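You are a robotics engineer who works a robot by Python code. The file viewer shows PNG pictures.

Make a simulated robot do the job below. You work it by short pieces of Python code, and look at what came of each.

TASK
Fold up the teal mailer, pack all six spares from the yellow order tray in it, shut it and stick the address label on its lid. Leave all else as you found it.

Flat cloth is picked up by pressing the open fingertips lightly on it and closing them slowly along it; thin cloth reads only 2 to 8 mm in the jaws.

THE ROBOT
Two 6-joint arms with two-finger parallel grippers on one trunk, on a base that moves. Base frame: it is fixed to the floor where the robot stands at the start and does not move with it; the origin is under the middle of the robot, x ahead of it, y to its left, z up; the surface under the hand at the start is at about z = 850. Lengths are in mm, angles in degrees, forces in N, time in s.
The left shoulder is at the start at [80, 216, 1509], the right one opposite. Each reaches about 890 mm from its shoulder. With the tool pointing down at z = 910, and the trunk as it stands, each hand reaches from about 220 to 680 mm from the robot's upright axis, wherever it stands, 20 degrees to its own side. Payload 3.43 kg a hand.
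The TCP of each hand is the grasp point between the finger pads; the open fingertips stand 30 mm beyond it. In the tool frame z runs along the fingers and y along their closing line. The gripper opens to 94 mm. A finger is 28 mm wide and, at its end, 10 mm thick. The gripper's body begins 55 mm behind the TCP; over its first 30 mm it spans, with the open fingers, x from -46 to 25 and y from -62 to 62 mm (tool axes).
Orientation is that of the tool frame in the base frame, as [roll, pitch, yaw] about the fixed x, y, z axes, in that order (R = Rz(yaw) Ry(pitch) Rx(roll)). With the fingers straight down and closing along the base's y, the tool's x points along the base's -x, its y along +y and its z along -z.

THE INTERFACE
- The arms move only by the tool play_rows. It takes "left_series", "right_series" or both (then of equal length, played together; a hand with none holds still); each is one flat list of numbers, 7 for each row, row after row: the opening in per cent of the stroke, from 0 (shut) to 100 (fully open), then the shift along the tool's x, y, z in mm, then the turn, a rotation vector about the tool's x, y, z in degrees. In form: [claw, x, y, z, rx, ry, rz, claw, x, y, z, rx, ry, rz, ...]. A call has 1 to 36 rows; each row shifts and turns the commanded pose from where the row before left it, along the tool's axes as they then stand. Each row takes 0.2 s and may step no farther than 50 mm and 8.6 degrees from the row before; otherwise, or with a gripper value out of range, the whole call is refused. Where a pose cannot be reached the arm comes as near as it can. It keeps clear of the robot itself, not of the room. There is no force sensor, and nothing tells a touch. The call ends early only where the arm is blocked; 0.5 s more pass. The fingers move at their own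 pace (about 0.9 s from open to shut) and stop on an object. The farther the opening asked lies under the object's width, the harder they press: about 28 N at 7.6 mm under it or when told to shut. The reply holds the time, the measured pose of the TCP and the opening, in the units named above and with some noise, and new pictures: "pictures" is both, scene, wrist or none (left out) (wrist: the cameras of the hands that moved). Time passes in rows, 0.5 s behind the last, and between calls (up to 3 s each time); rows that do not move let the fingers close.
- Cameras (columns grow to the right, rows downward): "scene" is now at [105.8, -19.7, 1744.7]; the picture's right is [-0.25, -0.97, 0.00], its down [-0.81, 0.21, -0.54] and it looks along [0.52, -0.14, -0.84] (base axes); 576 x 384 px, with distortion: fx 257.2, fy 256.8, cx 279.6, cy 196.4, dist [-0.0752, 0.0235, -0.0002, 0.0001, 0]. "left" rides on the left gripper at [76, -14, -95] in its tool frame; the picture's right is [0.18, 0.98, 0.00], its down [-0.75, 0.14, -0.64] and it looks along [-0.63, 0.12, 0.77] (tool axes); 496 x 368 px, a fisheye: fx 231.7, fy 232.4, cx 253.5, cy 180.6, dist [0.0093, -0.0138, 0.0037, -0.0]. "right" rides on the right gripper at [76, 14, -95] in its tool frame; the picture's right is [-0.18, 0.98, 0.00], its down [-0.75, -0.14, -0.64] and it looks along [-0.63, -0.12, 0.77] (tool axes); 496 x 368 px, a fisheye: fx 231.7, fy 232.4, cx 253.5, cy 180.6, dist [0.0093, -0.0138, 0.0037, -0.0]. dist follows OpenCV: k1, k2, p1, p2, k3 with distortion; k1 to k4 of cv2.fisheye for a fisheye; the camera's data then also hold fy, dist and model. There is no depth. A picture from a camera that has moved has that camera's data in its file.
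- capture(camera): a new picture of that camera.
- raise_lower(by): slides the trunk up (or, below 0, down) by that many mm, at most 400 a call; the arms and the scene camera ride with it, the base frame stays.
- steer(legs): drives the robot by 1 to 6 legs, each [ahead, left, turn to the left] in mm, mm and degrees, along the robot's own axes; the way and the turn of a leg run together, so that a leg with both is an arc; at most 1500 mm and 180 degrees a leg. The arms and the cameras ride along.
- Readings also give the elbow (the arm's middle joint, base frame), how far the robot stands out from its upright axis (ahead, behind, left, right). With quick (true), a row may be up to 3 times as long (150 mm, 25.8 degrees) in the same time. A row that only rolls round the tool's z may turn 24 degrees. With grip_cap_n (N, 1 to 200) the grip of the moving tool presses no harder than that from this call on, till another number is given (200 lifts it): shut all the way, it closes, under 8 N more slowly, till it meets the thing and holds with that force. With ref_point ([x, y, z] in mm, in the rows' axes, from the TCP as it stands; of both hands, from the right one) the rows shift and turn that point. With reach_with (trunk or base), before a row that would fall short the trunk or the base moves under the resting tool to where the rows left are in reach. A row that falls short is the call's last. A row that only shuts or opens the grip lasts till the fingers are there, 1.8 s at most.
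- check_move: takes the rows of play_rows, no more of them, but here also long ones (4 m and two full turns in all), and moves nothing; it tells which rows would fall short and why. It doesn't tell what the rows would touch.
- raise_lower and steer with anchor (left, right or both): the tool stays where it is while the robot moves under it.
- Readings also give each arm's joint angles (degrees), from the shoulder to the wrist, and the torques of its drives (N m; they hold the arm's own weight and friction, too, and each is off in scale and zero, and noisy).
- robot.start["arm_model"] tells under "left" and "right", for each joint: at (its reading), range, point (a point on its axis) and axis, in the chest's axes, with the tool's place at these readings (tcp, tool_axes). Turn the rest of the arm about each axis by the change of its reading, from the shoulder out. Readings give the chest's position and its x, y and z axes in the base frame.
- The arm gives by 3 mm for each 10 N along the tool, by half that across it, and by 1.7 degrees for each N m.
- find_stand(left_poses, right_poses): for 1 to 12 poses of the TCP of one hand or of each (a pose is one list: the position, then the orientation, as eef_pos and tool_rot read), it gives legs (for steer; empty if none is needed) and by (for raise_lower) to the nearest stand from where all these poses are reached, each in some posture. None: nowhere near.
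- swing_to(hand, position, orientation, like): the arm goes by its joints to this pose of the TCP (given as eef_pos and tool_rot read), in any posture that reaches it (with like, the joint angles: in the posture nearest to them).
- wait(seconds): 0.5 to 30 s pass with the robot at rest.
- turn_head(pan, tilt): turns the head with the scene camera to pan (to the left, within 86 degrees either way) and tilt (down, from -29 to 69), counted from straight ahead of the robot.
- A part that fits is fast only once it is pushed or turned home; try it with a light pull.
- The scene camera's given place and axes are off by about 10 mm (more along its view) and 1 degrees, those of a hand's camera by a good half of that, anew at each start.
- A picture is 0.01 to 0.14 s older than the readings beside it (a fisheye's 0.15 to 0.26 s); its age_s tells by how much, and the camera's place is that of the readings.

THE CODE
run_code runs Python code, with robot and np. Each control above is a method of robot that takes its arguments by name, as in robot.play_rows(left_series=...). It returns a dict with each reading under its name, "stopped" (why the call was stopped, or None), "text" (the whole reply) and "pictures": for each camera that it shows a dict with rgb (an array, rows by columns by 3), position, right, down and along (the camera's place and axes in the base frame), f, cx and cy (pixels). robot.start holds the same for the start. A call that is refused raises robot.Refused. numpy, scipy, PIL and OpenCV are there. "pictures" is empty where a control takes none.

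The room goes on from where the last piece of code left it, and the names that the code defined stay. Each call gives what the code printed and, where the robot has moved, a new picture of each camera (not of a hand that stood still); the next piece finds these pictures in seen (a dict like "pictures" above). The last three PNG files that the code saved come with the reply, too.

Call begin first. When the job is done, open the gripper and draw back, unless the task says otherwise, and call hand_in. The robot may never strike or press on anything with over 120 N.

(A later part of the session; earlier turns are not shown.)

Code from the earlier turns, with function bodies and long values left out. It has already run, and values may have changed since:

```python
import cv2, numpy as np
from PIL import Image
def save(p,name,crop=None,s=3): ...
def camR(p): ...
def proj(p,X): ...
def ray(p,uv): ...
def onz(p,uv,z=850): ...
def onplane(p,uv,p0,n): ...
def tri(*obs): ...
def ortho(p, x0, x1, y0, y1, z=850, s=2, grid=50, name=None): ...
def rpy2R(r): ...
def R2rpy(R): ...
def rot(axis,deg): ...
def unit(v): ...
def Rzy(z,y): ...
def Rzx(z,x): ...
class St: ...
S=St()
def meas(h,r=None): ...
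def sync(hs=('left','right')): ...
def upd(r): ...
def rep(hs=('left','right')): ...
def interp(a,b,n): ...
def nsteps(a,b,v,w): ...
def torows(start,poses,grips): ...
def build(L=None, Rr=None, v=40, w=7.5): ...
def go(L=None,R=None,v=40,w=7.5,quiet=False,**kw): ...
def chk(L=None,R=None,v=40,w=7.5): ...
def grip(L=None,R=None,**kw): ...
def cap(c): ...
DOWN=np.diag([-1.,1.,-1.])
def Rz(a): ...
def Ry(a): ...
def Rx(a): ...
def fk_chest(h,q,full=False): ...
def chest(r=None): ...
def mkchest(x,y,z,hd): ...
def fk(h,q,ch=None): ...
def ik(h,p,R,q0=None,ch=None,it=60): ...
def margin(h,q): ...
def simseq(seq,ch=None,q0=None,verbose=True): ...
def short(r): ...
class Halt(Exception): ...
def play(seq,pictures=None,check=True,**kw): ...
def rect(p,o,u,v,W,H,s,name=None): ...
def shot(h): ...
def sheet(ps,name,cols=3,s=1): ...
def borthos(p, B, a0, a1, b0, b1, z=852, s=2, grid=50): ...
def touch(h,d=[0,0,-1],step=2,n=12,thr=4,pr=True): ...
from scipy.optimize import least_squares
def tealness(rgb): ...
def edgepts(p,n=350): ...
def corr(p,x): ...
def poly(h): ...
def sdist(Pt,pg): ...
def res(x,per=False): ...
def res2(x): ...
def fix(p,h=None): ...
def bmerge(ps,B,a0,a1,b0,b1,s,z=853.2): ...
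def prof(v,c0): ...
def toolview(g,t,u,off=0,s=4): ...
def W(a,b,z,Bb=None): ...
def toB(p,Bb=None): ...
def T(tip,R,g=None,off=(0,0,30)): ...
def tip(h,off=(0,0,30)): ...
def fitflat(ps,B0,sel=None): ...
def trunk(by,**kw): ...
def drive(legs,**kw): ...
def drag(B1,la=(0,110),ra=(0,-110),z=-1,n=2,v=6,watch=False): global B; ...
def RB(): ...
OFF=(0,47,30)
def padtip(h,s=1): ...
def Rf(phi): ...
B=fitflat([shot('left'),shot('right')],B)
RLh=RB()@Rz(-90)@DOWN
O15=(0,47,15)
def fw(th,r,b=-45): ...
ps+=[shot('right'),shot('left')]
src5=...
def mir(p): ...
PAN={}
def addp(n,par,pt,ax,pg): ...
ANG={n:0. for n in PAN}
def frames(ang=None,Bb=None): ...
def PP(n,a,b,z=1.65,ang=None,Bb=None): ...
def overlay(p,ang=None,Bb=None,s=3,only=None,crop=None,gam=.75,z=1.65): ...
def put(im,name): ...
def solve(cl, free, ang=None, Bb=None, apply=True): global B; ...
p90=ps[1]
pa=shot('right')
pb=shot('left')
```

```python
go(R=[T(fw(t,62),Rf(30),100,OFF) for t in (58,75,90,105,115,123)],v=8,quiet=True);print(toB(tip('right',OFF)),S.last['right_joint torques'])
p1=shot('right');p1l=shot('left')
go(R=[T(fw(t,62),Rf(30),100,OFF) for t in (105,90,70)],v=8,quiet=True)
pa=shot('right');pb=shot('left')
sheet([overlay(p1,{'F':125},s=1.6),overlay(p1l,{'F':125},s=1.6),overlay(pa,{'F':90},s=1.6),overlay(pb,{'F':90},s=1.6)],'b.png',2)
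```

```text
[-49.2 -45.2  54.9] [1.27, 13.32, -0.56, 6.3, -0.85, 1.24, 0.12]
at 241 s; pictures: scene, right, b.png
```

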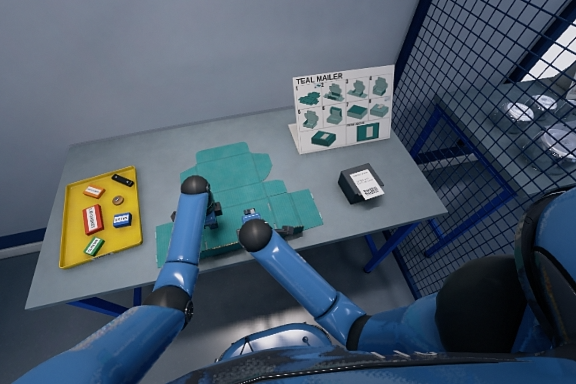

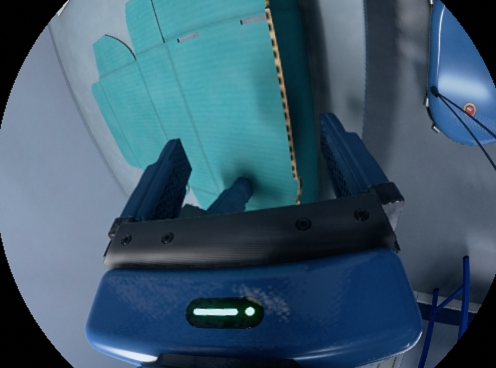

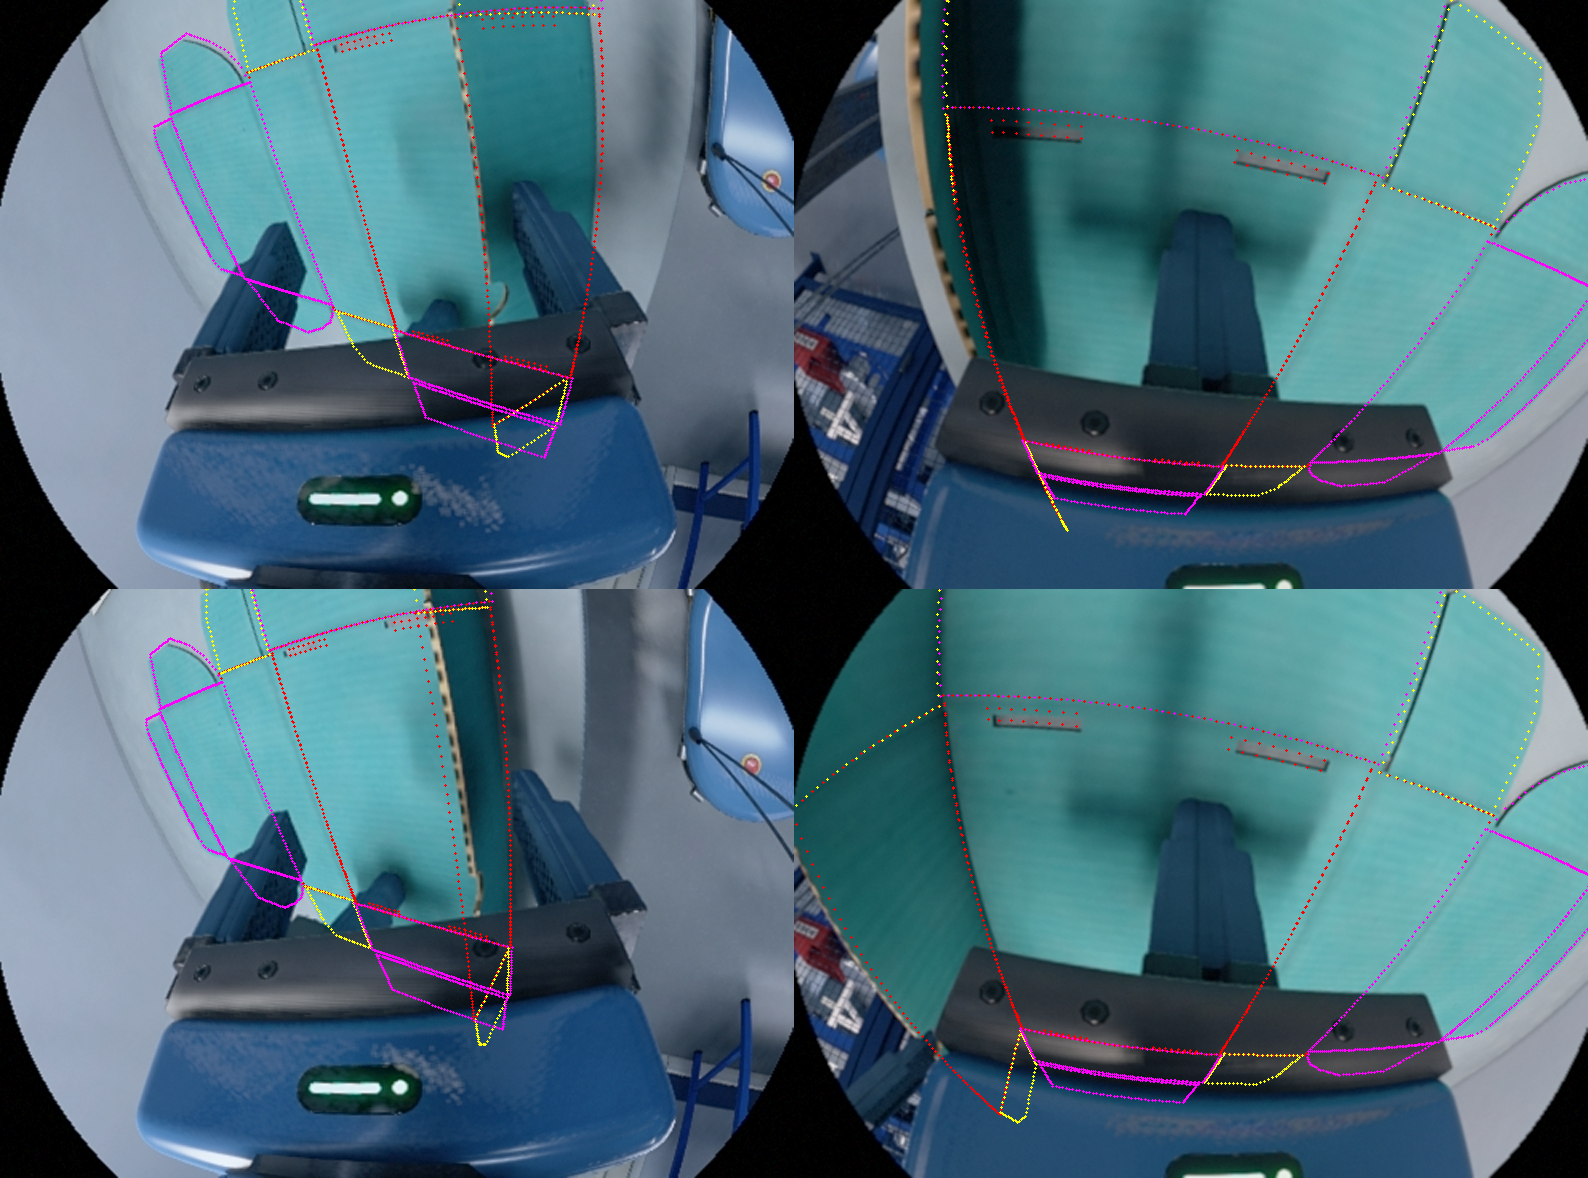

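```python
def tanpts(p):
    f=p['rgb'].astype(float);m=(f[...,0]>f[...,2]+22)&(f[...,0]>f[...,1]+3)&(f[...,0]>80)&(f[...,2]>.35*f[...,0])&(f[...,1]>.65*f[...,0])
    y,x=np.nonzero(m);return np.c_[x,y].astype(float)
def edgeang(p,a0=-83.3,r=77.7,sg=-1,near=90):
    uv=tanpts(p);q=fix(p);d=ray(q,uv)@RB();o=toB(q['position'])-[a0,0,1.65]
    A=d[:,0]**2+d[:,2]**2;Bq=o[0]*d[:,0]+o[2]*d[:,2];C=o[0]**2+o[2]**2-r*r;D=Bq**2-A*C;ok=D>0
    out=[]
    for s_ in (-1,1):
        t=(-Bq[ok]+s_*np.sqrt(D[ok]))/A[ok];X=o+d[ok]*t[:,None];th=np.degrees(np.arctan2(X[:,2],sg*X[:,0]));k=(abs(th-near)<20)&(t>0)
        out+=list(zip(X[k,1],th[k]))
    out=np.array(out)
    return [(b,round(float(np.median(out[k,1])),1)) for b in range(-180,200,40) if len(out) and (k:=(abs(out[:,0]-b)<20)).sum()>5]
print('90',edgeang(p90),'125',edgeang(p1,near=125),edgeang(p1l,near=125))
print(edgeang(pa),edgeang(pb))
robot.wait(seconds=10)
pa2=shot('right');pb2=shot('left');print(edgeang(pa2),edgeang(pb2))
```

```text
90 [(-140, 91.9), (-100, 91.5), (-60, 90.8), (-20, 90.3)] 125 [(-100, 126.4)] [(100, 120.5), (140, 120.5), (180, 120.4)]
[(-140, 86.1), (-100, 85.7), (-60, 85.2), (-20, 84.6)] [(20, 85.1)]
[(-140, 86.2), (-100, 85.8), (-60, 85.2), (-20, 84.6)] []
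at 252 s; pictures: scene
```

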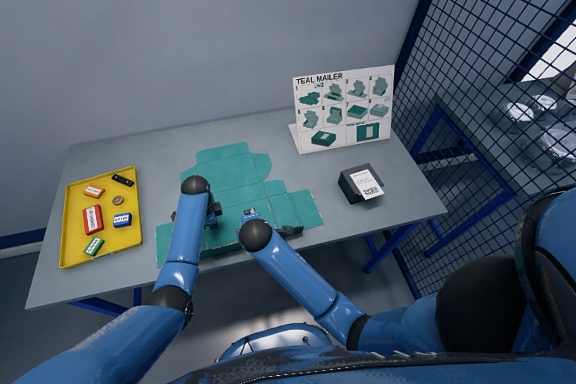

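```python
go(R=[T(fw(t,62),Rf(30),100,OFF) for t in (90,105,118)],v=10,quiet=True)
go(R=T(fw(127.5,62),Rf(30),100,OFF),v=3,quiet=True);x_=toB(tip('right',OFF));print(x_,np.degrees(np.arctan2(x_[2]-1.65,-83.3-x_[0])))
go(R=[T(fw(t,62),Rf(30),100,OFF) for t in (105,90,75)],v=10,quiet=True)
pa=shot('right');print(edgeang(pa))
RRp=RB()@Rz(90)@DOWN
go(R=[T(W(-110,-45,105),Rf(25),100,OFF),T(W(-115,-175,105),RRp,0)],quiet=True)
pa=shot('right')
ANG['F']=88
sheet([overlay(pa,s=1.6),overlay(shot('left'),s=1.6)],'b.png',2)
```

```text
[-46.5 -44.5  51.9] 126.20802370282512
[(-140, 93.1), (-100, 92.7), (-60, 92.0), (-20, 91.5), (20, 91.1)]
right IK FAIL row 5 of 6 p [ 487.3 -162.7  985. ] e 11 q [  -8.5    1.     0.   116.     0.  -115.   -81.6]
Traceback (most recent call last):
  File "code36", line 7, in <module>
    go(R=[T(W(-110,-45,105),Rf(25),100,OFF),T(W(-115,-175,105),RRp,0)],quiet=True)
    ~~^^^^^^^^^^^^^^^^^^^^^^^^^^^^^^^^^^^^^^^^^^^^^^^^^^^^^^^^^^^^^^^^^^^^^^^^^^^^
Halt: ik
at 258 s; pictures: scene, right
```

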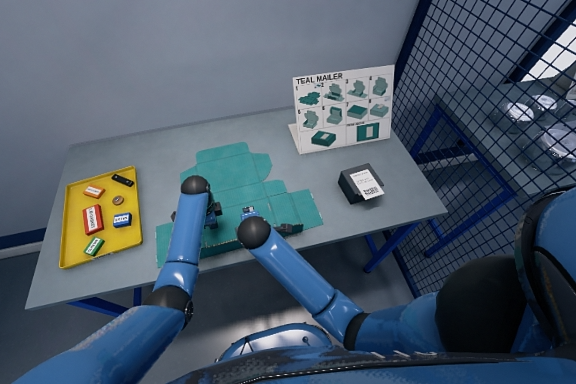

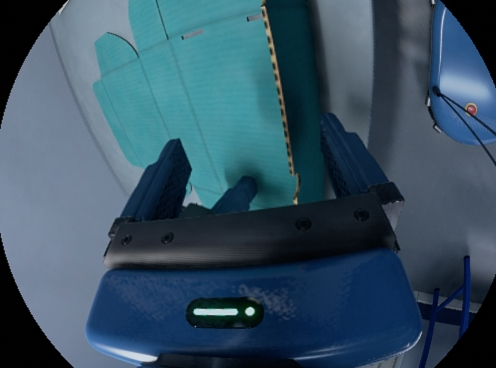

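```python
ANG['F']=91
go(R=[T(W(-115,-45,100),Rf(25),100,OFF),T(W(-115,-170,100),Rf(15),0)],quiet=True)
def earpeg(psi,sa,sb,R,r=56,z=42):
    # sa=-1 front,+1 back ; sb=+1 left,-1 right
    t=np.radians(psi);d=np.array([-sa*np.sin(t),sb*np.cos(t),0]);m=np.array([sa*np.cos(t),sb*np.sin(t),0])
    mw=RB()@m;sup=14*abs(R[:,0]@mw)+10.5*abs(R[:,1]@mw)
    c=np.array([sa*83.3,sb*125.2,z])+r*d+(1.65+sup)*m
    return T(W(*c),R,0)
go(R=[T(W(-110,-181,42),RRp,0)],quiet=True)
go(R=[earpeg(t,-1,-1,RRp) for t in (0,15,30,45,60,75,90,105,120)],v=10,quiet=True)
p1=shot('right')
go(R=[earpeg(t,-1,-1,RRp) for t in (100,80,60)],v=10,quiet=True)
p2=shot('right')
sheet([overlay(p1,{'feR':120},s=1.6),overlay(p2,{'feR':85},s=1.6)],'b.png',2)
```

```text
at 268 s; pictures: scene, right, b.png
```

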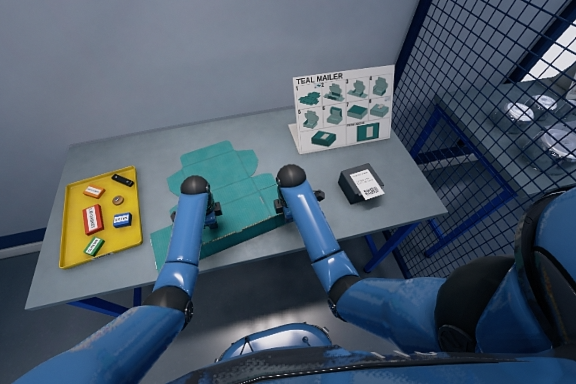

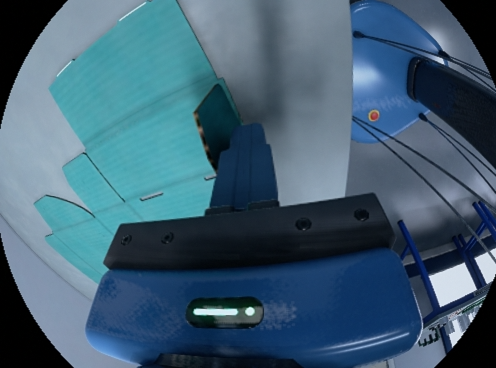

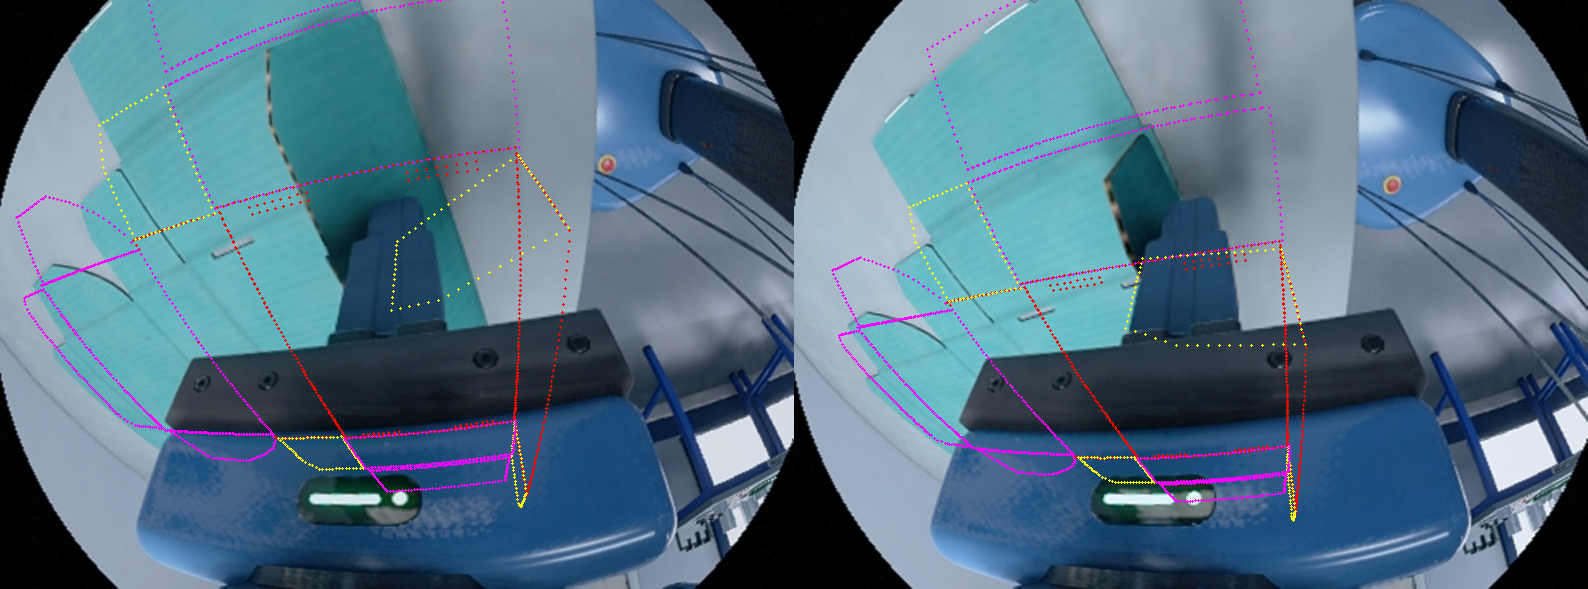

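```python
print(S.last['left_joint torques'])
go(R=[(S.cmd['right'][0]+[-15,0,0],),T(W(-100,-170,105),Rf(15),0)],L=[None,T(W(20,85,90),RLh,0)],quiet=True)
trunk(70)
go(L=([560,220,1000],Ry(-5)@DOWN,100),R=([560,-200,1000],Ry(-5)@DOWN,100),quiet=True)
ps=[shot('left'),shot('right'),shot('scene')]
B=fitflat(ps[2:],[620,15,12]);B=fitflat(ps,B)
sheet([overlay(ps[0],s=1.6),overlay(ps[1],s=1.6)],'b.png',2)
put(overlay(ps[2],s=4,crop=(130,120,370,320)),'a.png')
```

```text
[-3.25, 6.55, 0.13, 1.16, 1.02, -0.05, -0.03]
chest [70.4, -0.4, 1509.2] None
fit [624.   24.1  10.2] med 0.51
fit [623.5  24.1  10. ] med 0.82
at 276 s; pictures: scene, right, left, b.png, a.png
```

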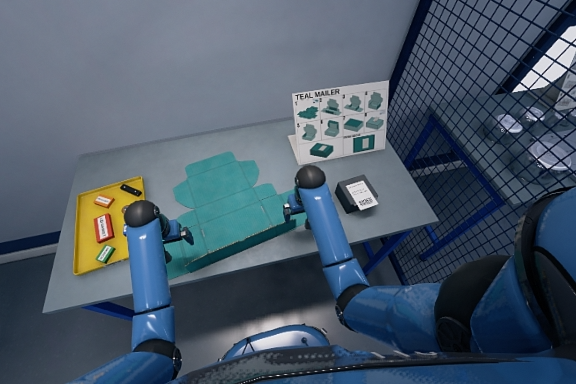

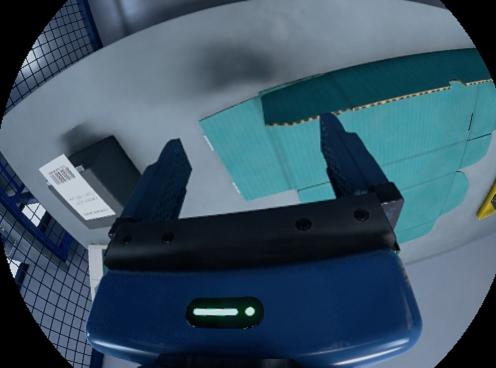

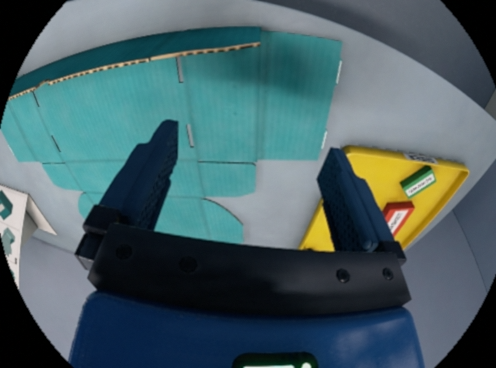

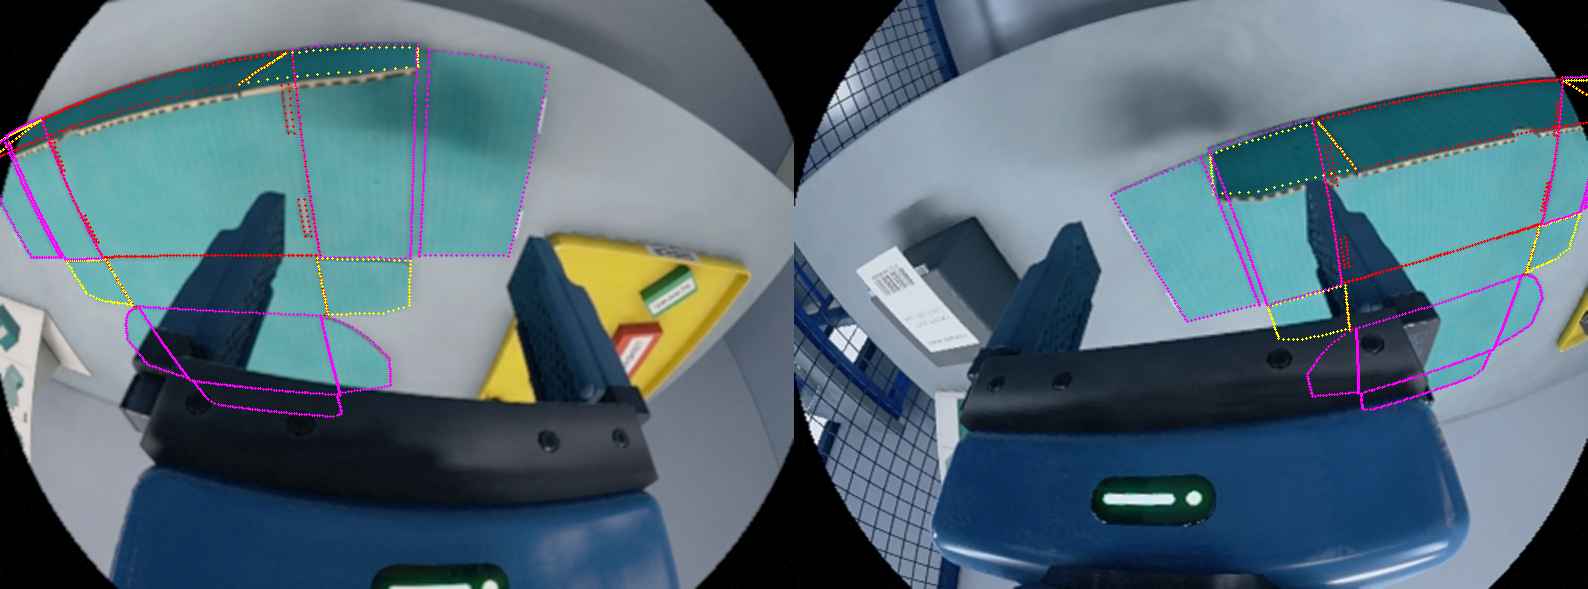

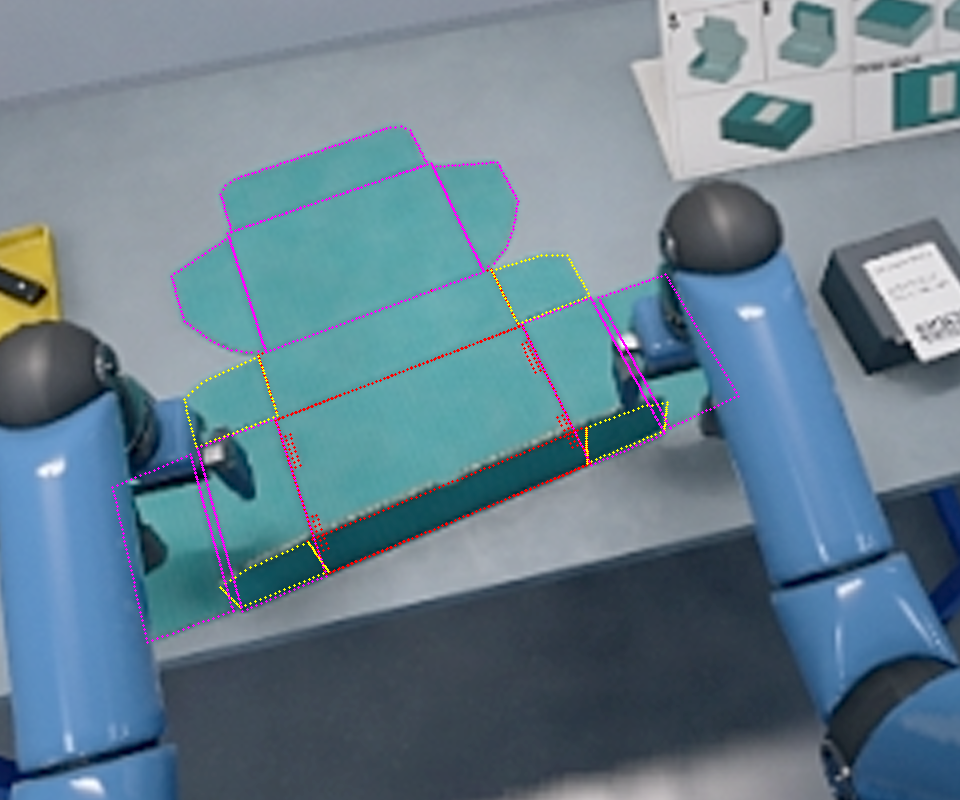

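```python
ANG['F']=96
def earpose(n,psi,wall,yaw0,r=50,zt=36,g=0):
    # tool gripping ear n; yaw0: tool yaw when wall is upright and ear straight
    sa=-1 if n[0]=='f' else 1; sb=1 if n[2]=='L' else -1; wn='F' if sa<0 else 'K'
    R0,t0=frames({wn:90,n:0})[n]; R1,t1=frames({wn:wall,n:psi})[n]
    return T(R1@np.array([sa*(83.3+zt),sb*(125.2+r),1.65])+t1,R1@R0.T@RB()@Rz(yaw0)@DOWN,g)
def up(p,dz,g=None): return (p[0]+[0,0,dz],p[1],p[2] if g is None else g)
RLh=RB()@Rz(-90)@DOWN
e0=earpose('feR',0,92,-90,g=45)
go(L=[T(W(30,85,110),RLh,0),T(W(30,85,12),RLh,0)],R=[up(e0,75),up(e0,55)])
go(L=T(W(30,85,-3),RLh,0),R=e0,v=8)
p1=shot('right')
grip(R=0)
go(R=earpose('feR',0,87,-90),v=4,quiet=True)
go(R=[earpose('feR',t,87,-90) for t in (10,20,30,40,50,60)],v=10,w=5)
p2=shot('right');print(S.last['right_joint torques'])
sheet([overlay(p1,s=1.6),overlay(p2,{'F':87,'feR':60},s=1.6)],'b.png',2)
```

```text
left p [637.4 112.7 890.3] z [-0.0, -0.01, -1.0] y [0.98, 0.17, -0.0] err [-0.8 -0.3 -1.7] ang 0.3 w 0.0 q [-12, 27, 0, 50, 0, -77, -68]
right p [ 573.5 -162.7  971.9] z [-0.04, -0.01, -1.0] y [0.98, 0.18, -0.04] err [-0.7 -0.2 -0.7] ang 0.5 w 42.8 q [-7, 13, 0, 86, 0, -102, 87]
left p [638.5 112.6 882. ] z [-0.0, -0.0, -1.0] y [0.98, 0.17, -0.0] err [ 0.3 -0.4  5. ] ang 0.2 w 0.0 q [-12, 28, 0, 46, 0, -75, -68]
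right p [ 574.7 -163.   918.2] z [-0.04, -0.01, -1.0] y [0.98, 0.18, -0.04] err [ 0.5 -0.5  0.6] ang 0.4 w 42.8 q [-7, 13, 0, 76, 0, -92, 87]
right p [ 575.1 -163.   917.9] z [-0.04, -0.01, -1.0] y [0.98, 0.18, -0.04] err [ 0.9 -0.5  0.3] ang 0.3 w 6.4 q [-7, 13, 0, 76, 0, -91, 87]
right p [ 607.7 -132.   920.9] z [0.05, 0.01, -1.0] y [0.34, 0.94, 0.03] err [ 0.9 -0.6  1.1] ang 0.3 w 6.4 q [-10, 17, 0, 72, 0, -85, 30]
[-0.33, 16.62, -0.83, 6.44, 0.63, 0.31, 0.04]
at 288 s; pictures: scene, right, left, b.png
```

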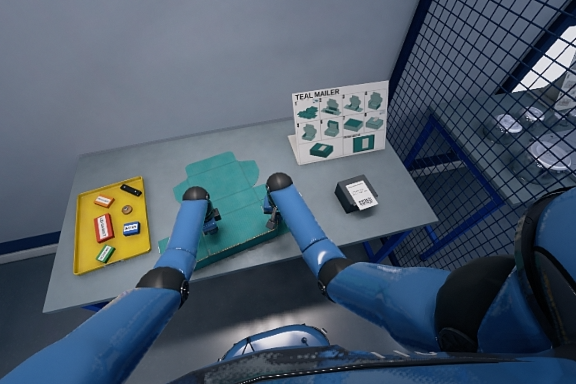

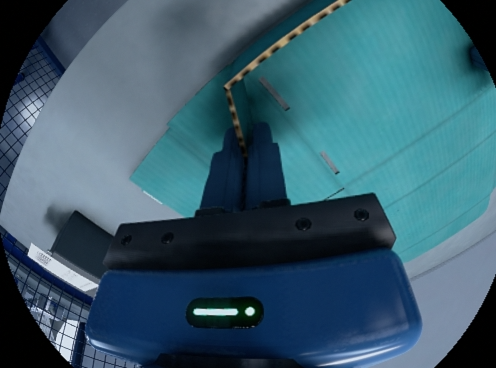

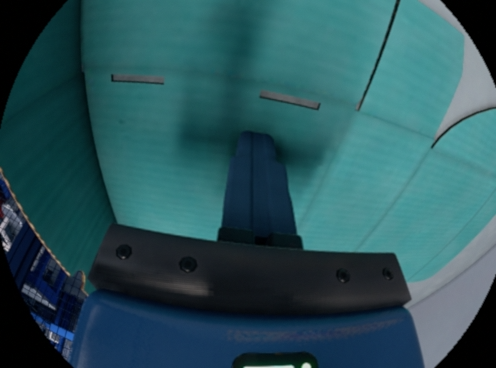

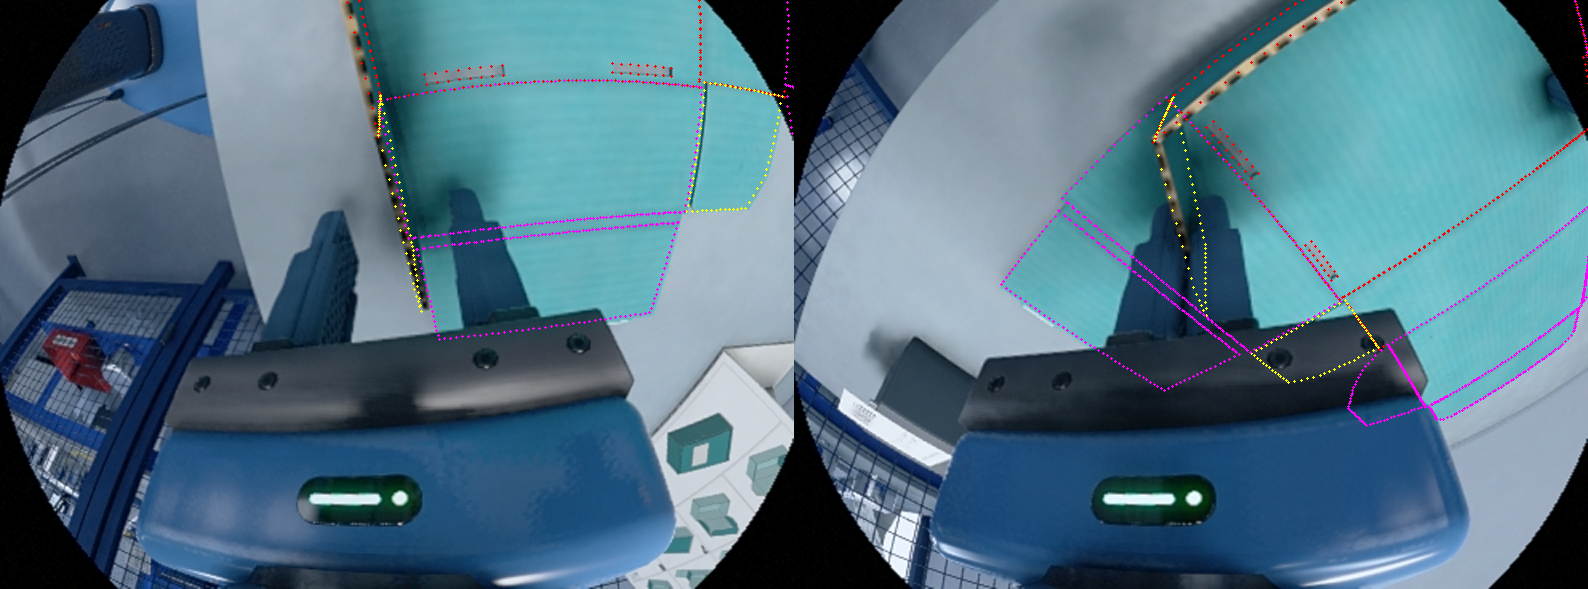

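```python
go(R=[earpose('feR',t,87,-90) for t in range(70,126,5)],v=10,w=5)
p1=shot('right');print(S.last['right_joint torques'])
go(R=[earpose('feR',t,w_,-90) for t,w_ in ((115,88),(105,89),(95,90),(87,90))],v=10,w=5,quiet=True)
grip(R=45,quiet=True)
p2=shot('right')
sheet([overlay(p1,{'F':87,'feR':125},s=1.6),overlay(p2,{'F':91,'feR':87},s=1.6)],'b.png',2)
```

```text
right p [596.5 -77.1 920.2] z [0.05, 0.01, -1.0] y [-0.71, 0.71, -0.03] err [1.4 1.8 0.5] ang 0.1 w 6.4 q [-17, 17, 0, 71, 0, -85, -28]
[1.3, 13.52, -1.15, 5.37, -0.51, -0.04, -0.19]
at 295 s; pictures: scene, right, b.png
```

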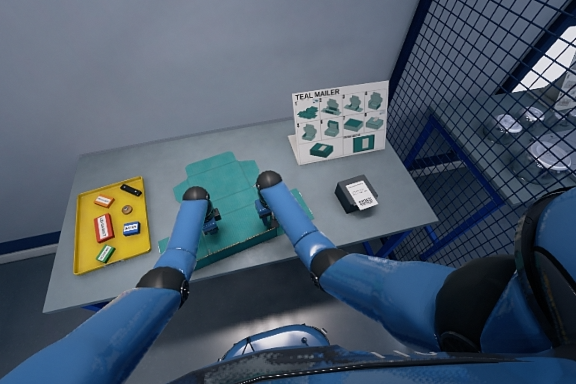

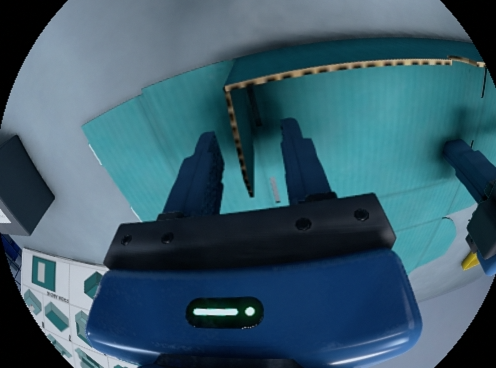

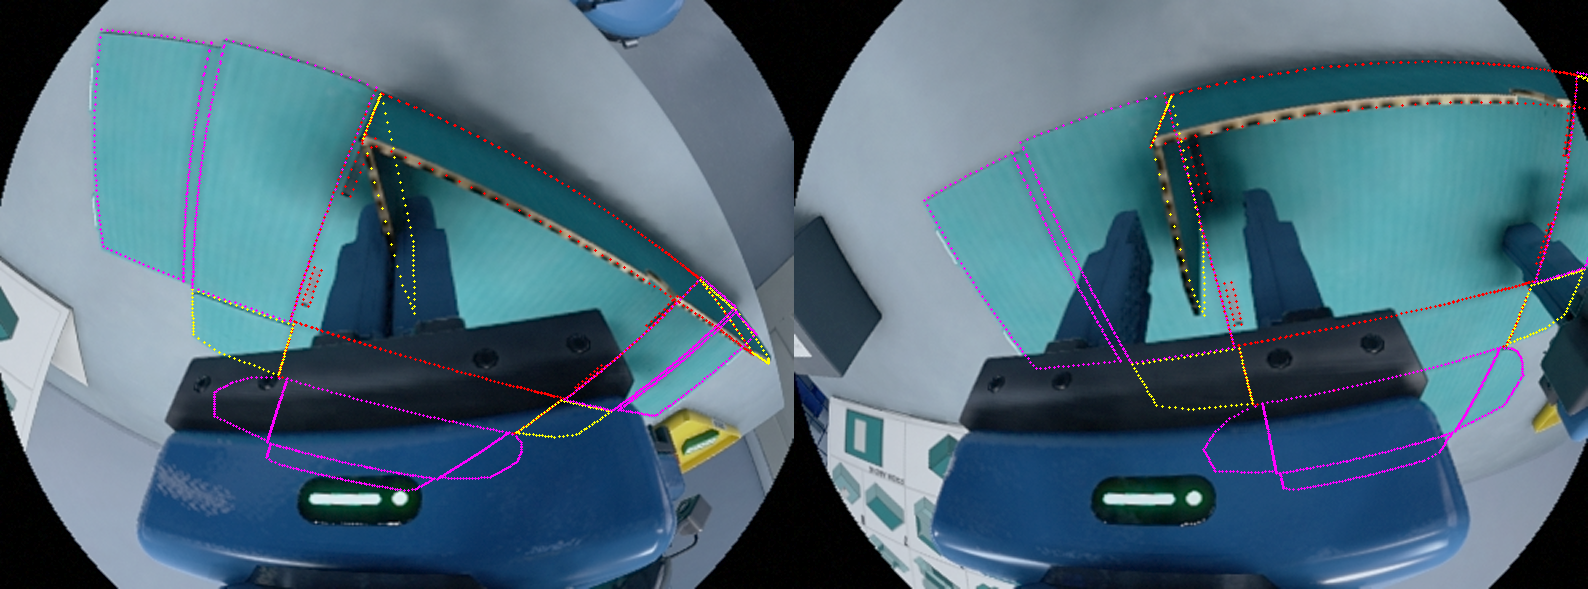

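```python
ANG.update(F=90.5,feR=87)
RRh=RB()@Rz(90)@DOWN
go(L=T(W(30,85,110),RLh),R=up(earpose('feR',87,90,-90,g=45),75),quiet=True)
e0=earpose('feL',0,90,90,g=45)
go(L=[up(e0,80),up(e0,55)],R=[T(W(30,-70,110),RRh,0),T(W(30,-70,12),RRh,0)],quiet=True)
go(R=T(W(30,-70,-3),RRh,0),L=e0,v=8)
p0=shot('left')
grip(L=0)
go(L=earpose('feL',0,87,90),v=4,quiet=True)
go(L=[earpose('feL',t,87,90) for t in range(5,126,5)],v=10,w=5)
p1=shot('left')
go(L=[earpose('feL',t,w_,90) for t,w_ in ((115,88),(105,89),(95,90),(87,90))],v=10,w=5,quiet=True)
grip(L=45,quiet=True)
p2=shot('left')
sheet([overlay(p1,{'F':87,'feL':125},s=1.6),overlay(p2,{'feL':87},s=1.6)],'b.png',2)
```

```text
right IK FAIL row 3 of 7 p [665.2 -39.6 883.4] e 3 q [-18.6  45.5   0.   14.5   0.  -59.9 -81.1]
Traceback (most recent call last):
  File "code41", line 7, in <module>
    go(R=T(W(30,-70,-3),RRh,0),L=e0,v=8)
    ~~^^^^^^^^^^^^^^^^^^^^^^^^^^^^^^^^^^
Halt: ik
at 303 s; pictures: scene, right, left
```

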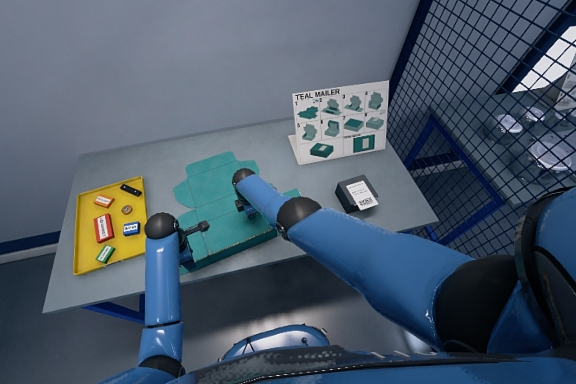

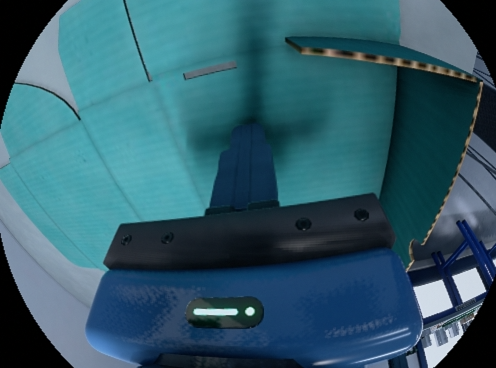

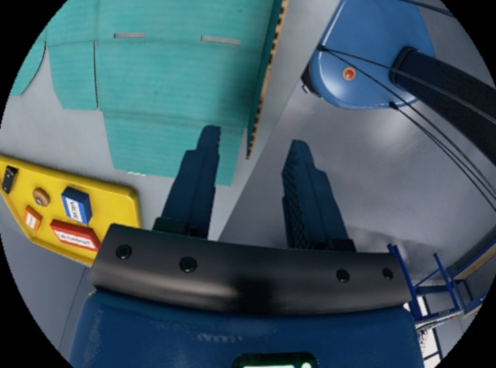

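```python
go(R=T(W(-10,-70,12),RRh,0),quiet=True)
go(R=T(W(-10,-70,-3),RRh,0),L=e0,v=8)
p0=shot('left')
grip(L=0)
go(L=earpose('feL',0,87,90),v=4,quiet=True)
go(L=[earpose('feL',t,87,90) for t in range(5,126,5)],v=10,w=5)
p1=shot('left')
go(L=[earpose('feL',t,w_,90) for t,w_ in ((115,88),(105,89),(95,90),(87,90))],v=10,w=5,quiet=True)
grip(L=45,quiet=True)
p2=shot('left')
sheet([overlay(p1,{'F':87,'feL':125},s=1.6),overlay(p2,{'feL':87},s=1.6)],'b.png',2)
```

```text
left p [510.4 181.9 919.6] z [-0.0, -0.0, -1.0] y [-0.98, -0.18, 0.0] err [-0.5 -0.2  2. ] ang 0.2 w 42.4 q [-6, 1, 0, 91, 0, -92, 105]
right p [623.7 -46.5 882.7] z [-0.0, -0.0, -1.0] y [-0.98, -0.17, 0.0] err [-2.1  0.1  5.7] ang 0.1 w 0.1 q [-19, 29, 0, 45, 0, -74, -80]
left p [509.9 181.5 919.9] z [0.0, -0.0, -1.0] y [-0.98, -0.18, -0.0] err [-1.  -0.6  2.2] ang 0.2 w 6.6 q [-6, 1, 0, 91, 0, -92, 105]
left p [561.5 112.  921.9] z [0.05, 0.01, -1.0] y [0.42, 0.91, 0.03] err [0.  0.8 2.2] ang 0.3 w 6.6 q [-15, 10, 0, 81, -1, -88, -10]
at 319 s; pictures: scene, right, left, b.png
```

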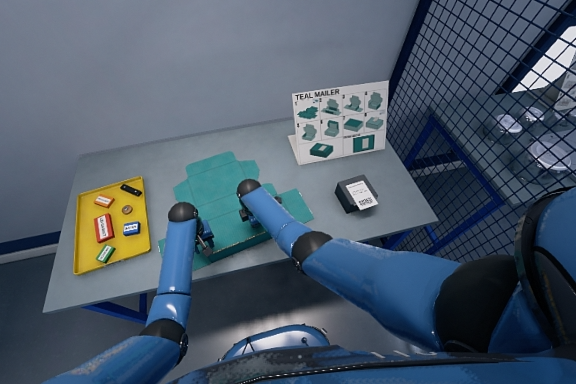

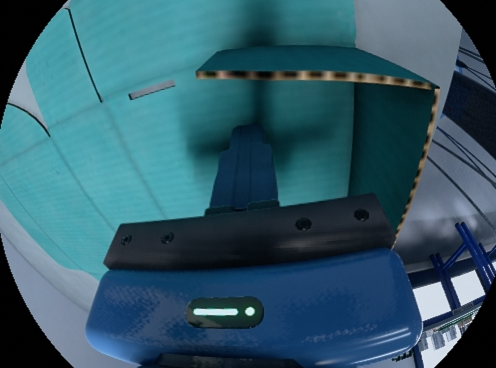

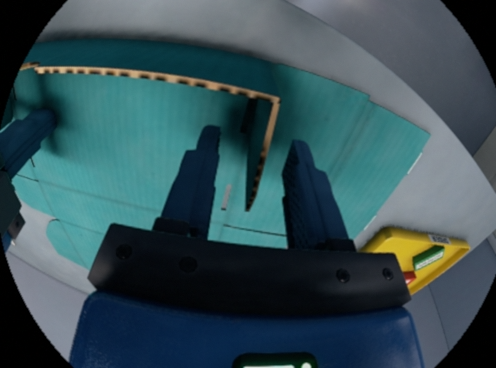

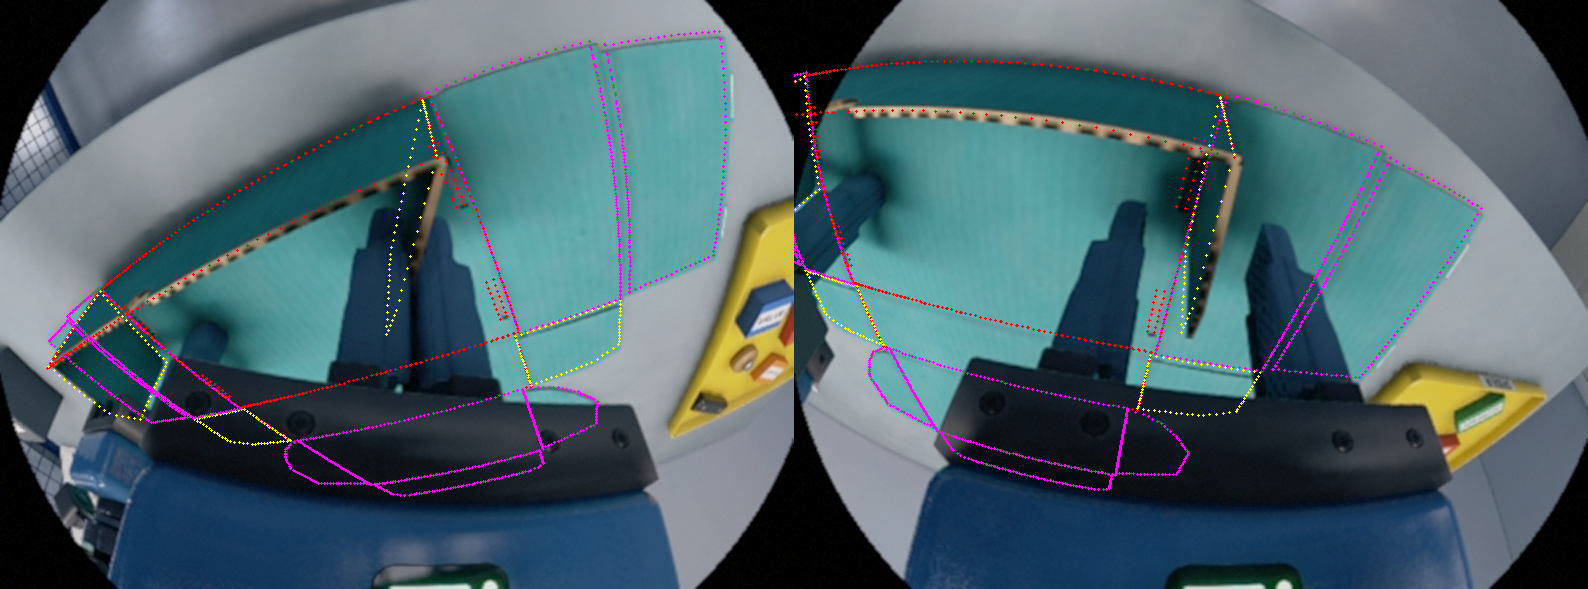

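```python
ANG.update(feL=86)
go(L=up(earpose('feL',87,90,90,g=45),75),R=T(W(-10,-70,110),RRh,0),quiet=True)
B=fitflat([shot('left'),shot('right'),shot('scene')],B)
def dustpose(K,lid,tilt,open_,g,Bb=None,dz=0):
    # lower (outer) pad under left dust flap; tool along -b
    R,t=frames({'K':K,'lid':lid,'dL':0},Bb)['dL']
    Rl=Rzx([0,-np.cos(np.radians(tilt)),-np.sin(np.radians(tilt))],[1,0,0])
    sgn=-np.sign(Rl[2,1])
    ref=R@np.array([200,165,0 if open_>10 else 1.65])+t+[0,0,dz]
    return T(ref,R@Rl,g,(0,sgn*open_/2,30-37))
Bt=np.array([640,0,35.])
def tryik(h,poses,ch,seeds=None):
    q0=np.array(S.last[h+'_joint angles'],float);best=None
    for s5,s6,s7 in ((0,-90,0),(60,-90,0),(-60,-90,0),(60,-90,90),(60,-90,-90),(-60,-90,90),(-60,-90,-90),(0,-90,120),(0,-90,-120)):
        q=np.array([0,25,0,70,s5,s6,s7],float);qs=[]
        for p in poses:
            q,e=ik(h,p[0],p[1],q,ch)
            if e>2: break
            qs.append(q.copy())
        sc=(len(qs),min([min(margin(h,q),q[3]-12) for q in qs] or [0]))
        if best is None or sc>best[0]: best=(sc,qs)
    return best
Lp=[dustpose(0,0,15,94,100,Bt,25),dustpose(20,0,10,94,100,Bt),dustpose(45,0,0,40,100,Bt),dustpose(70,0,0,0,0,Bt),dustpose(90,0,0,0,0,Bt),dustpose(125,-35,0,0,0,Bt)]
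Rg=Rz(35+90)@DOWN
Rp=[T(W(-83.3,20,40,Bt),Rg),T(W(-83.3,20,140,Bt),Rg)]
Rp2=[T(W(30,40,0,Bt),Rz(35)@DOWN),T(W(-25,60,0,Bt),Rz(35)@Ry(-10)@DOWN)]
for cx,cy,cz in ((120,0,1450),(120,0,1400),(160,0,1450),(120,60,1420),(70,0,1400)):
    ch=mkchest(cx,cy,cz,0);print(cx,cy,cz)
    for h,ps_ in (('left',Lp),('right',Rp),('right',Rp2)):
        sc,qs=tryik(h,ps_,ch);print('  ',h,sc[0],'/',len(ps_),round(sc[1]),[np.round(q).astype(int).tolist() for q in (qs[:1]+qs[-1:])])
```

```text
fit [626.   25.3   9.9] med 1.06
120 0 1450
   left 6 / 6 11 [[24, 21, 0, 47, 80, -74, 161], [21, -7, 0, 79, 94, -77, 72]]
   right 1 / 2 13 [[-27, 8, 0, 94, 0, -102, -98], [-27, 8, 0, 94, 0, -102, -98]]
   right 2 / 2 30 [[-31, 28, 0, 58, 0, -85, -4], [-33, 10, 0, 83, 0, -83, -2]]
120 0 1400
   left 0 / 6 0 []
   right 1 / 2 4 [[-27, 9, 0, 101, 0, -111, -98], [-27, 9, 0, 101, 0, -111, -98]]
   right 2 / 2 20 [[-31, 27, 0, 68, 0, -95, -4], [-33, 10, 0, 92, 0, -92, -2]]
160 0 1450
   left 6 / 6 8 [[26, 13, 0, 59, 78, -77, 164], [25, -13, 0, 85, 93, -80, 72]]
   right 1 / 2 12 [[-30, 2, 0, 101, 0, -103, -95], [-30, 2, 0, 101, 0, -103, -95]]
   right 2 / 2 26 [[-33, 21, 0, 68, 0, -89, -2], [-36, 5, 0, 90, 0, -85, 1]]
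120 60 1420
   left 6 / 6 0 [[17, 14, 0, 64, 79, -69, 172], [9, -11, 0, 89, 96, -65, 77]]
   right 1 / 2 7 [[-19, 5, 0, 103, 0, -108, -106], [-19, 5, 0, 103, 0, -108, -106]]
   right 2 / 2 20 [[-25, 22, 0, 73, 0, -95, -10], [-25, 5, 0, 95, 2, -90, -9]]
70 0 1400
   left 6 / 6 4 [[22, 27, 0, 48, 79, -73, 168], [18, -2, 0, 84, 92, -73, 81]]
   right 1 / 2 7 [[-24, 16, 0, 92, 0, -108, -101], [-24, 16, 0, 92, 0, -108, -101]]
   right 2 / 2 25 [[-28, 36, 0, 53, 0, -89, -7], [-29, 17, 0, 82, 1, -90, -5]]
at 322 s; pictures: scene, right, left
```

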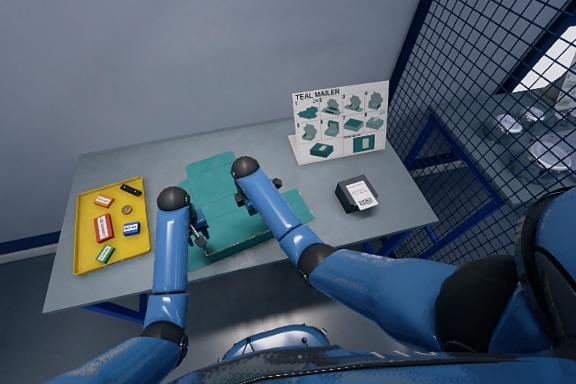

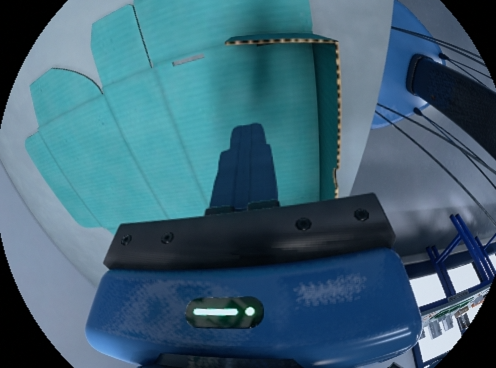

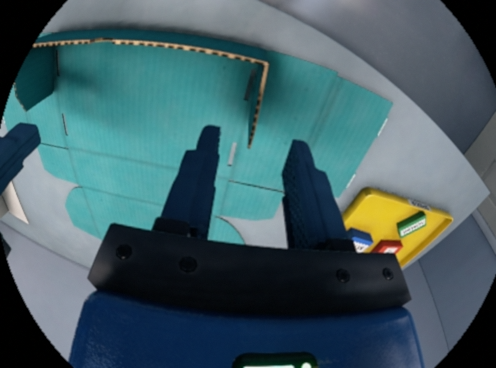

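```python
go(L=([520,300,1010],Ry(-15)@DOWN,100),R=T(W(-60,-40,125),RB()@Rx(15)@Rz(90)@DOWN,45),quiet=True)
drive([[50,0,0]]); trunk(-55,anchor='both')
def wallgrip(Bb,dz=0,g=0,b=25,tl=25): return T(W(-83.3,b,40+dz,Bb),Rz(Bb[2])@Rx(tl)@Rz(90)@DOWN,g)
ch=chest();print(ch[0],tryik('right',[wallgrip(B,60),wallgrip(B),wallgrip(Bt),wallgrip(Bt,100)],ch))
go(R=[wallgrip(B,75,45),wallgrip(B,55,45)],quiet=True)
p0=shot('right')
go(R=wallgrip(B,0,45),v=10,quiet=True);grip(R=0)
go(R=[wallgrip(B+(Bt-B)*k/5,1) for k in range(1,6)],v=10,w=3)
B=Bt.copy()
ps=[shot('right'),shot('scene')];B=fitflat(ps,B)
```

```text
base [119.7, 0.4, 0.3] None
chest [119.7, 0.1, 1456.4] None
[ 119.7    0.1 1456.4] ((3, np.float64(11.270630323514595)), [array([ -22.9,    5.9,    0. ,  102.1,   24.8, -100.8,  -70.4]), array([-22.9,   4.9,   0. ,  92.5,  24.3, -91.2, -74.8]), array([ -14.1,   11.3,    0. ,   84.3,   24. , -103.7, -106.5])])
right p [543.9  23.  916.2] z [-0.07, 0.42, -0.91] y [-0.99, -0.17, -0.0] err [ 2.1 -0.2 -1. ] ang 0.2 w 7.4 q [-23, 5, 0, 92, 24, -91, -75]
right p [564.7 -37.  919.5] z [-0.24, 0.35, -0.91] y [-0.82, -0.57, 0.0] err [0.  0.7 1.3] ang 0.3 w 7.3 q [-14, 12, 0, 84, 24, -104, -106]
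fit [642.4   1.2  35. ] med 0.60
at 336 s; pictures: scene, right, left
```

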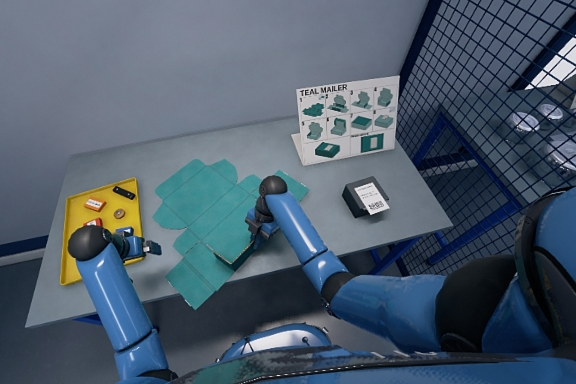

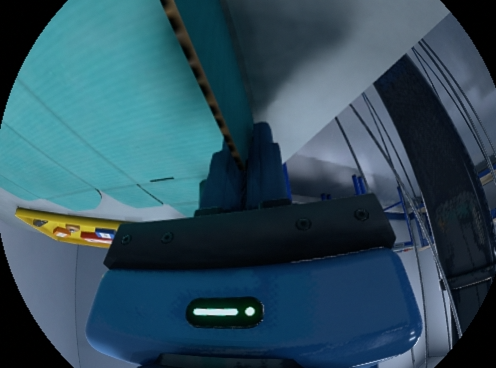

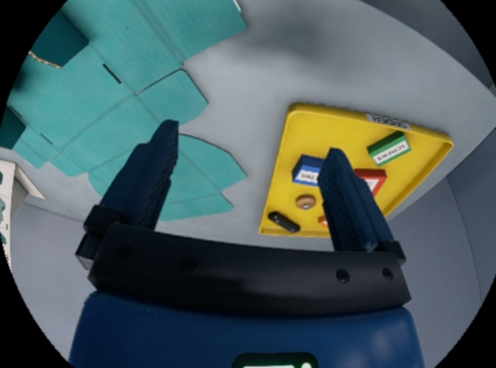

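```python
def jpath(h,pose,qlike,g=None):
    q0=np.array(S.last[h+'_joint angles'],float);q1,e=ik(h,pose[0],pose[1],qlike)
    assert e<2,(e,q1)
    n=int(max(2,np.abs(q1-q0).max()/6));out=[]
    p0,R0,_=fk(h,q0);dp=S.cmd[h][0]-p0
    for k in range(1,n+1):
        p,R,pts=fk(h,q0+(q1-q0)*k/n);out.append((p+dp*(1-k/n),R,pose[2]))
    out[-1]=pose
    tips=np.array([p+R@[0,0,30] for p,R,g in out]);print('q1',q1,'tip range',tips.min(0),tips.max(0))
    return out
def back(p,d,g=None): return (p[0]-p[1][:,2]*d,p[1],p[2] if g is None else g)
d0=dustpose(0,0,15,94,100,dz=22)
pre=up(back(d0,65),90)
path=jpath('left',pre,[24,21,0,47,80,-74,150])
print(simseq(build(L=path+[back(d0,65),d0])))
```

```text
Traceback (most recent call last):
  File "code45", line 15, in <module>
    path=jpath('left',pre,[24,21,0,47,80,-74,150])
  File "code45", line 4, in jpath
    assert e<2,(e,q1)
           ^^^
AssertionError: (np.float64(30.105682338894383), array([ 31.6,  13.9,   0. ,  75.9,  75. , -86.9, 172. ]))
at 336 s; pictures: none, as the robot has not moved
```

```python
def rollz(p,a,off=(0,0,0)):
    R=p[1]@Rz(a);o=np.array(off,float);return (p[0]+p[1]@o-R@o,R,p[2])
for a in (0,8,-8): print(a,ik('left',*rollz(back(d0,60),a)[:2],[24,21,0,47,80,-74,150]))
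```

```text
0 (array([ 31. ,  19.2,   0. ,  51.1,  77. , -81.5, 161.7]), np.float64(0.06753449242315834))
8 (array([ 31. ,  19.2,   0. ,  51. ,  77. , -81.5, 153.7]), np.float64(0.06346744505863738))
-8 (array([ 31. ,  19.2,   0. ,  51. ,  77. , -81.5, 169.7]), np.float64(0.0008103362092650751))
at 336 s; pictures: none, as the robot has not moved
```

```python
pre=rollz(up(back(d0,60),80),20)
path=jpath('left',pre,[31,14,0,70,77,-85,150])
go(L=path,quiet=True)
go(L=rollz(up(back(d0,60),8),3),v=15)
go(R=wallgrip(Bt,70),v=10)
save(shot('left'),'a.png',None,2.5)
```

```text
q1 [ 31.   14.2   0.   73.4  75.1 -85.8 158.7] tip range [579.1 235.4 951.7] [ 705.7  292.3 1003.4]
left p [689.3 283.4 938.2] z [0.55, -0.79, -0.26] y [0.11, -0.24, 0.96] err [ 0.3  0.4 -0.9] ang 0.2 w 93.6 q [31, 19, 0, 54, 77, -82, 161]
right IK FAIL row 6 of 7 p [564.7 -37.7 987.2] e 2 q [ -14.1   12.5    0.    96.1   26.  -115.  -100.7]
Traceback (most recent call last):
  File "code47", line 6, in <module>
    go(R=wallgrip(Bt,70),v=10)
    ~~^^^^^^^^^^^^^^^^^^^^^^^^
Halt: ik
at 347 s; pictures: scene, left
```

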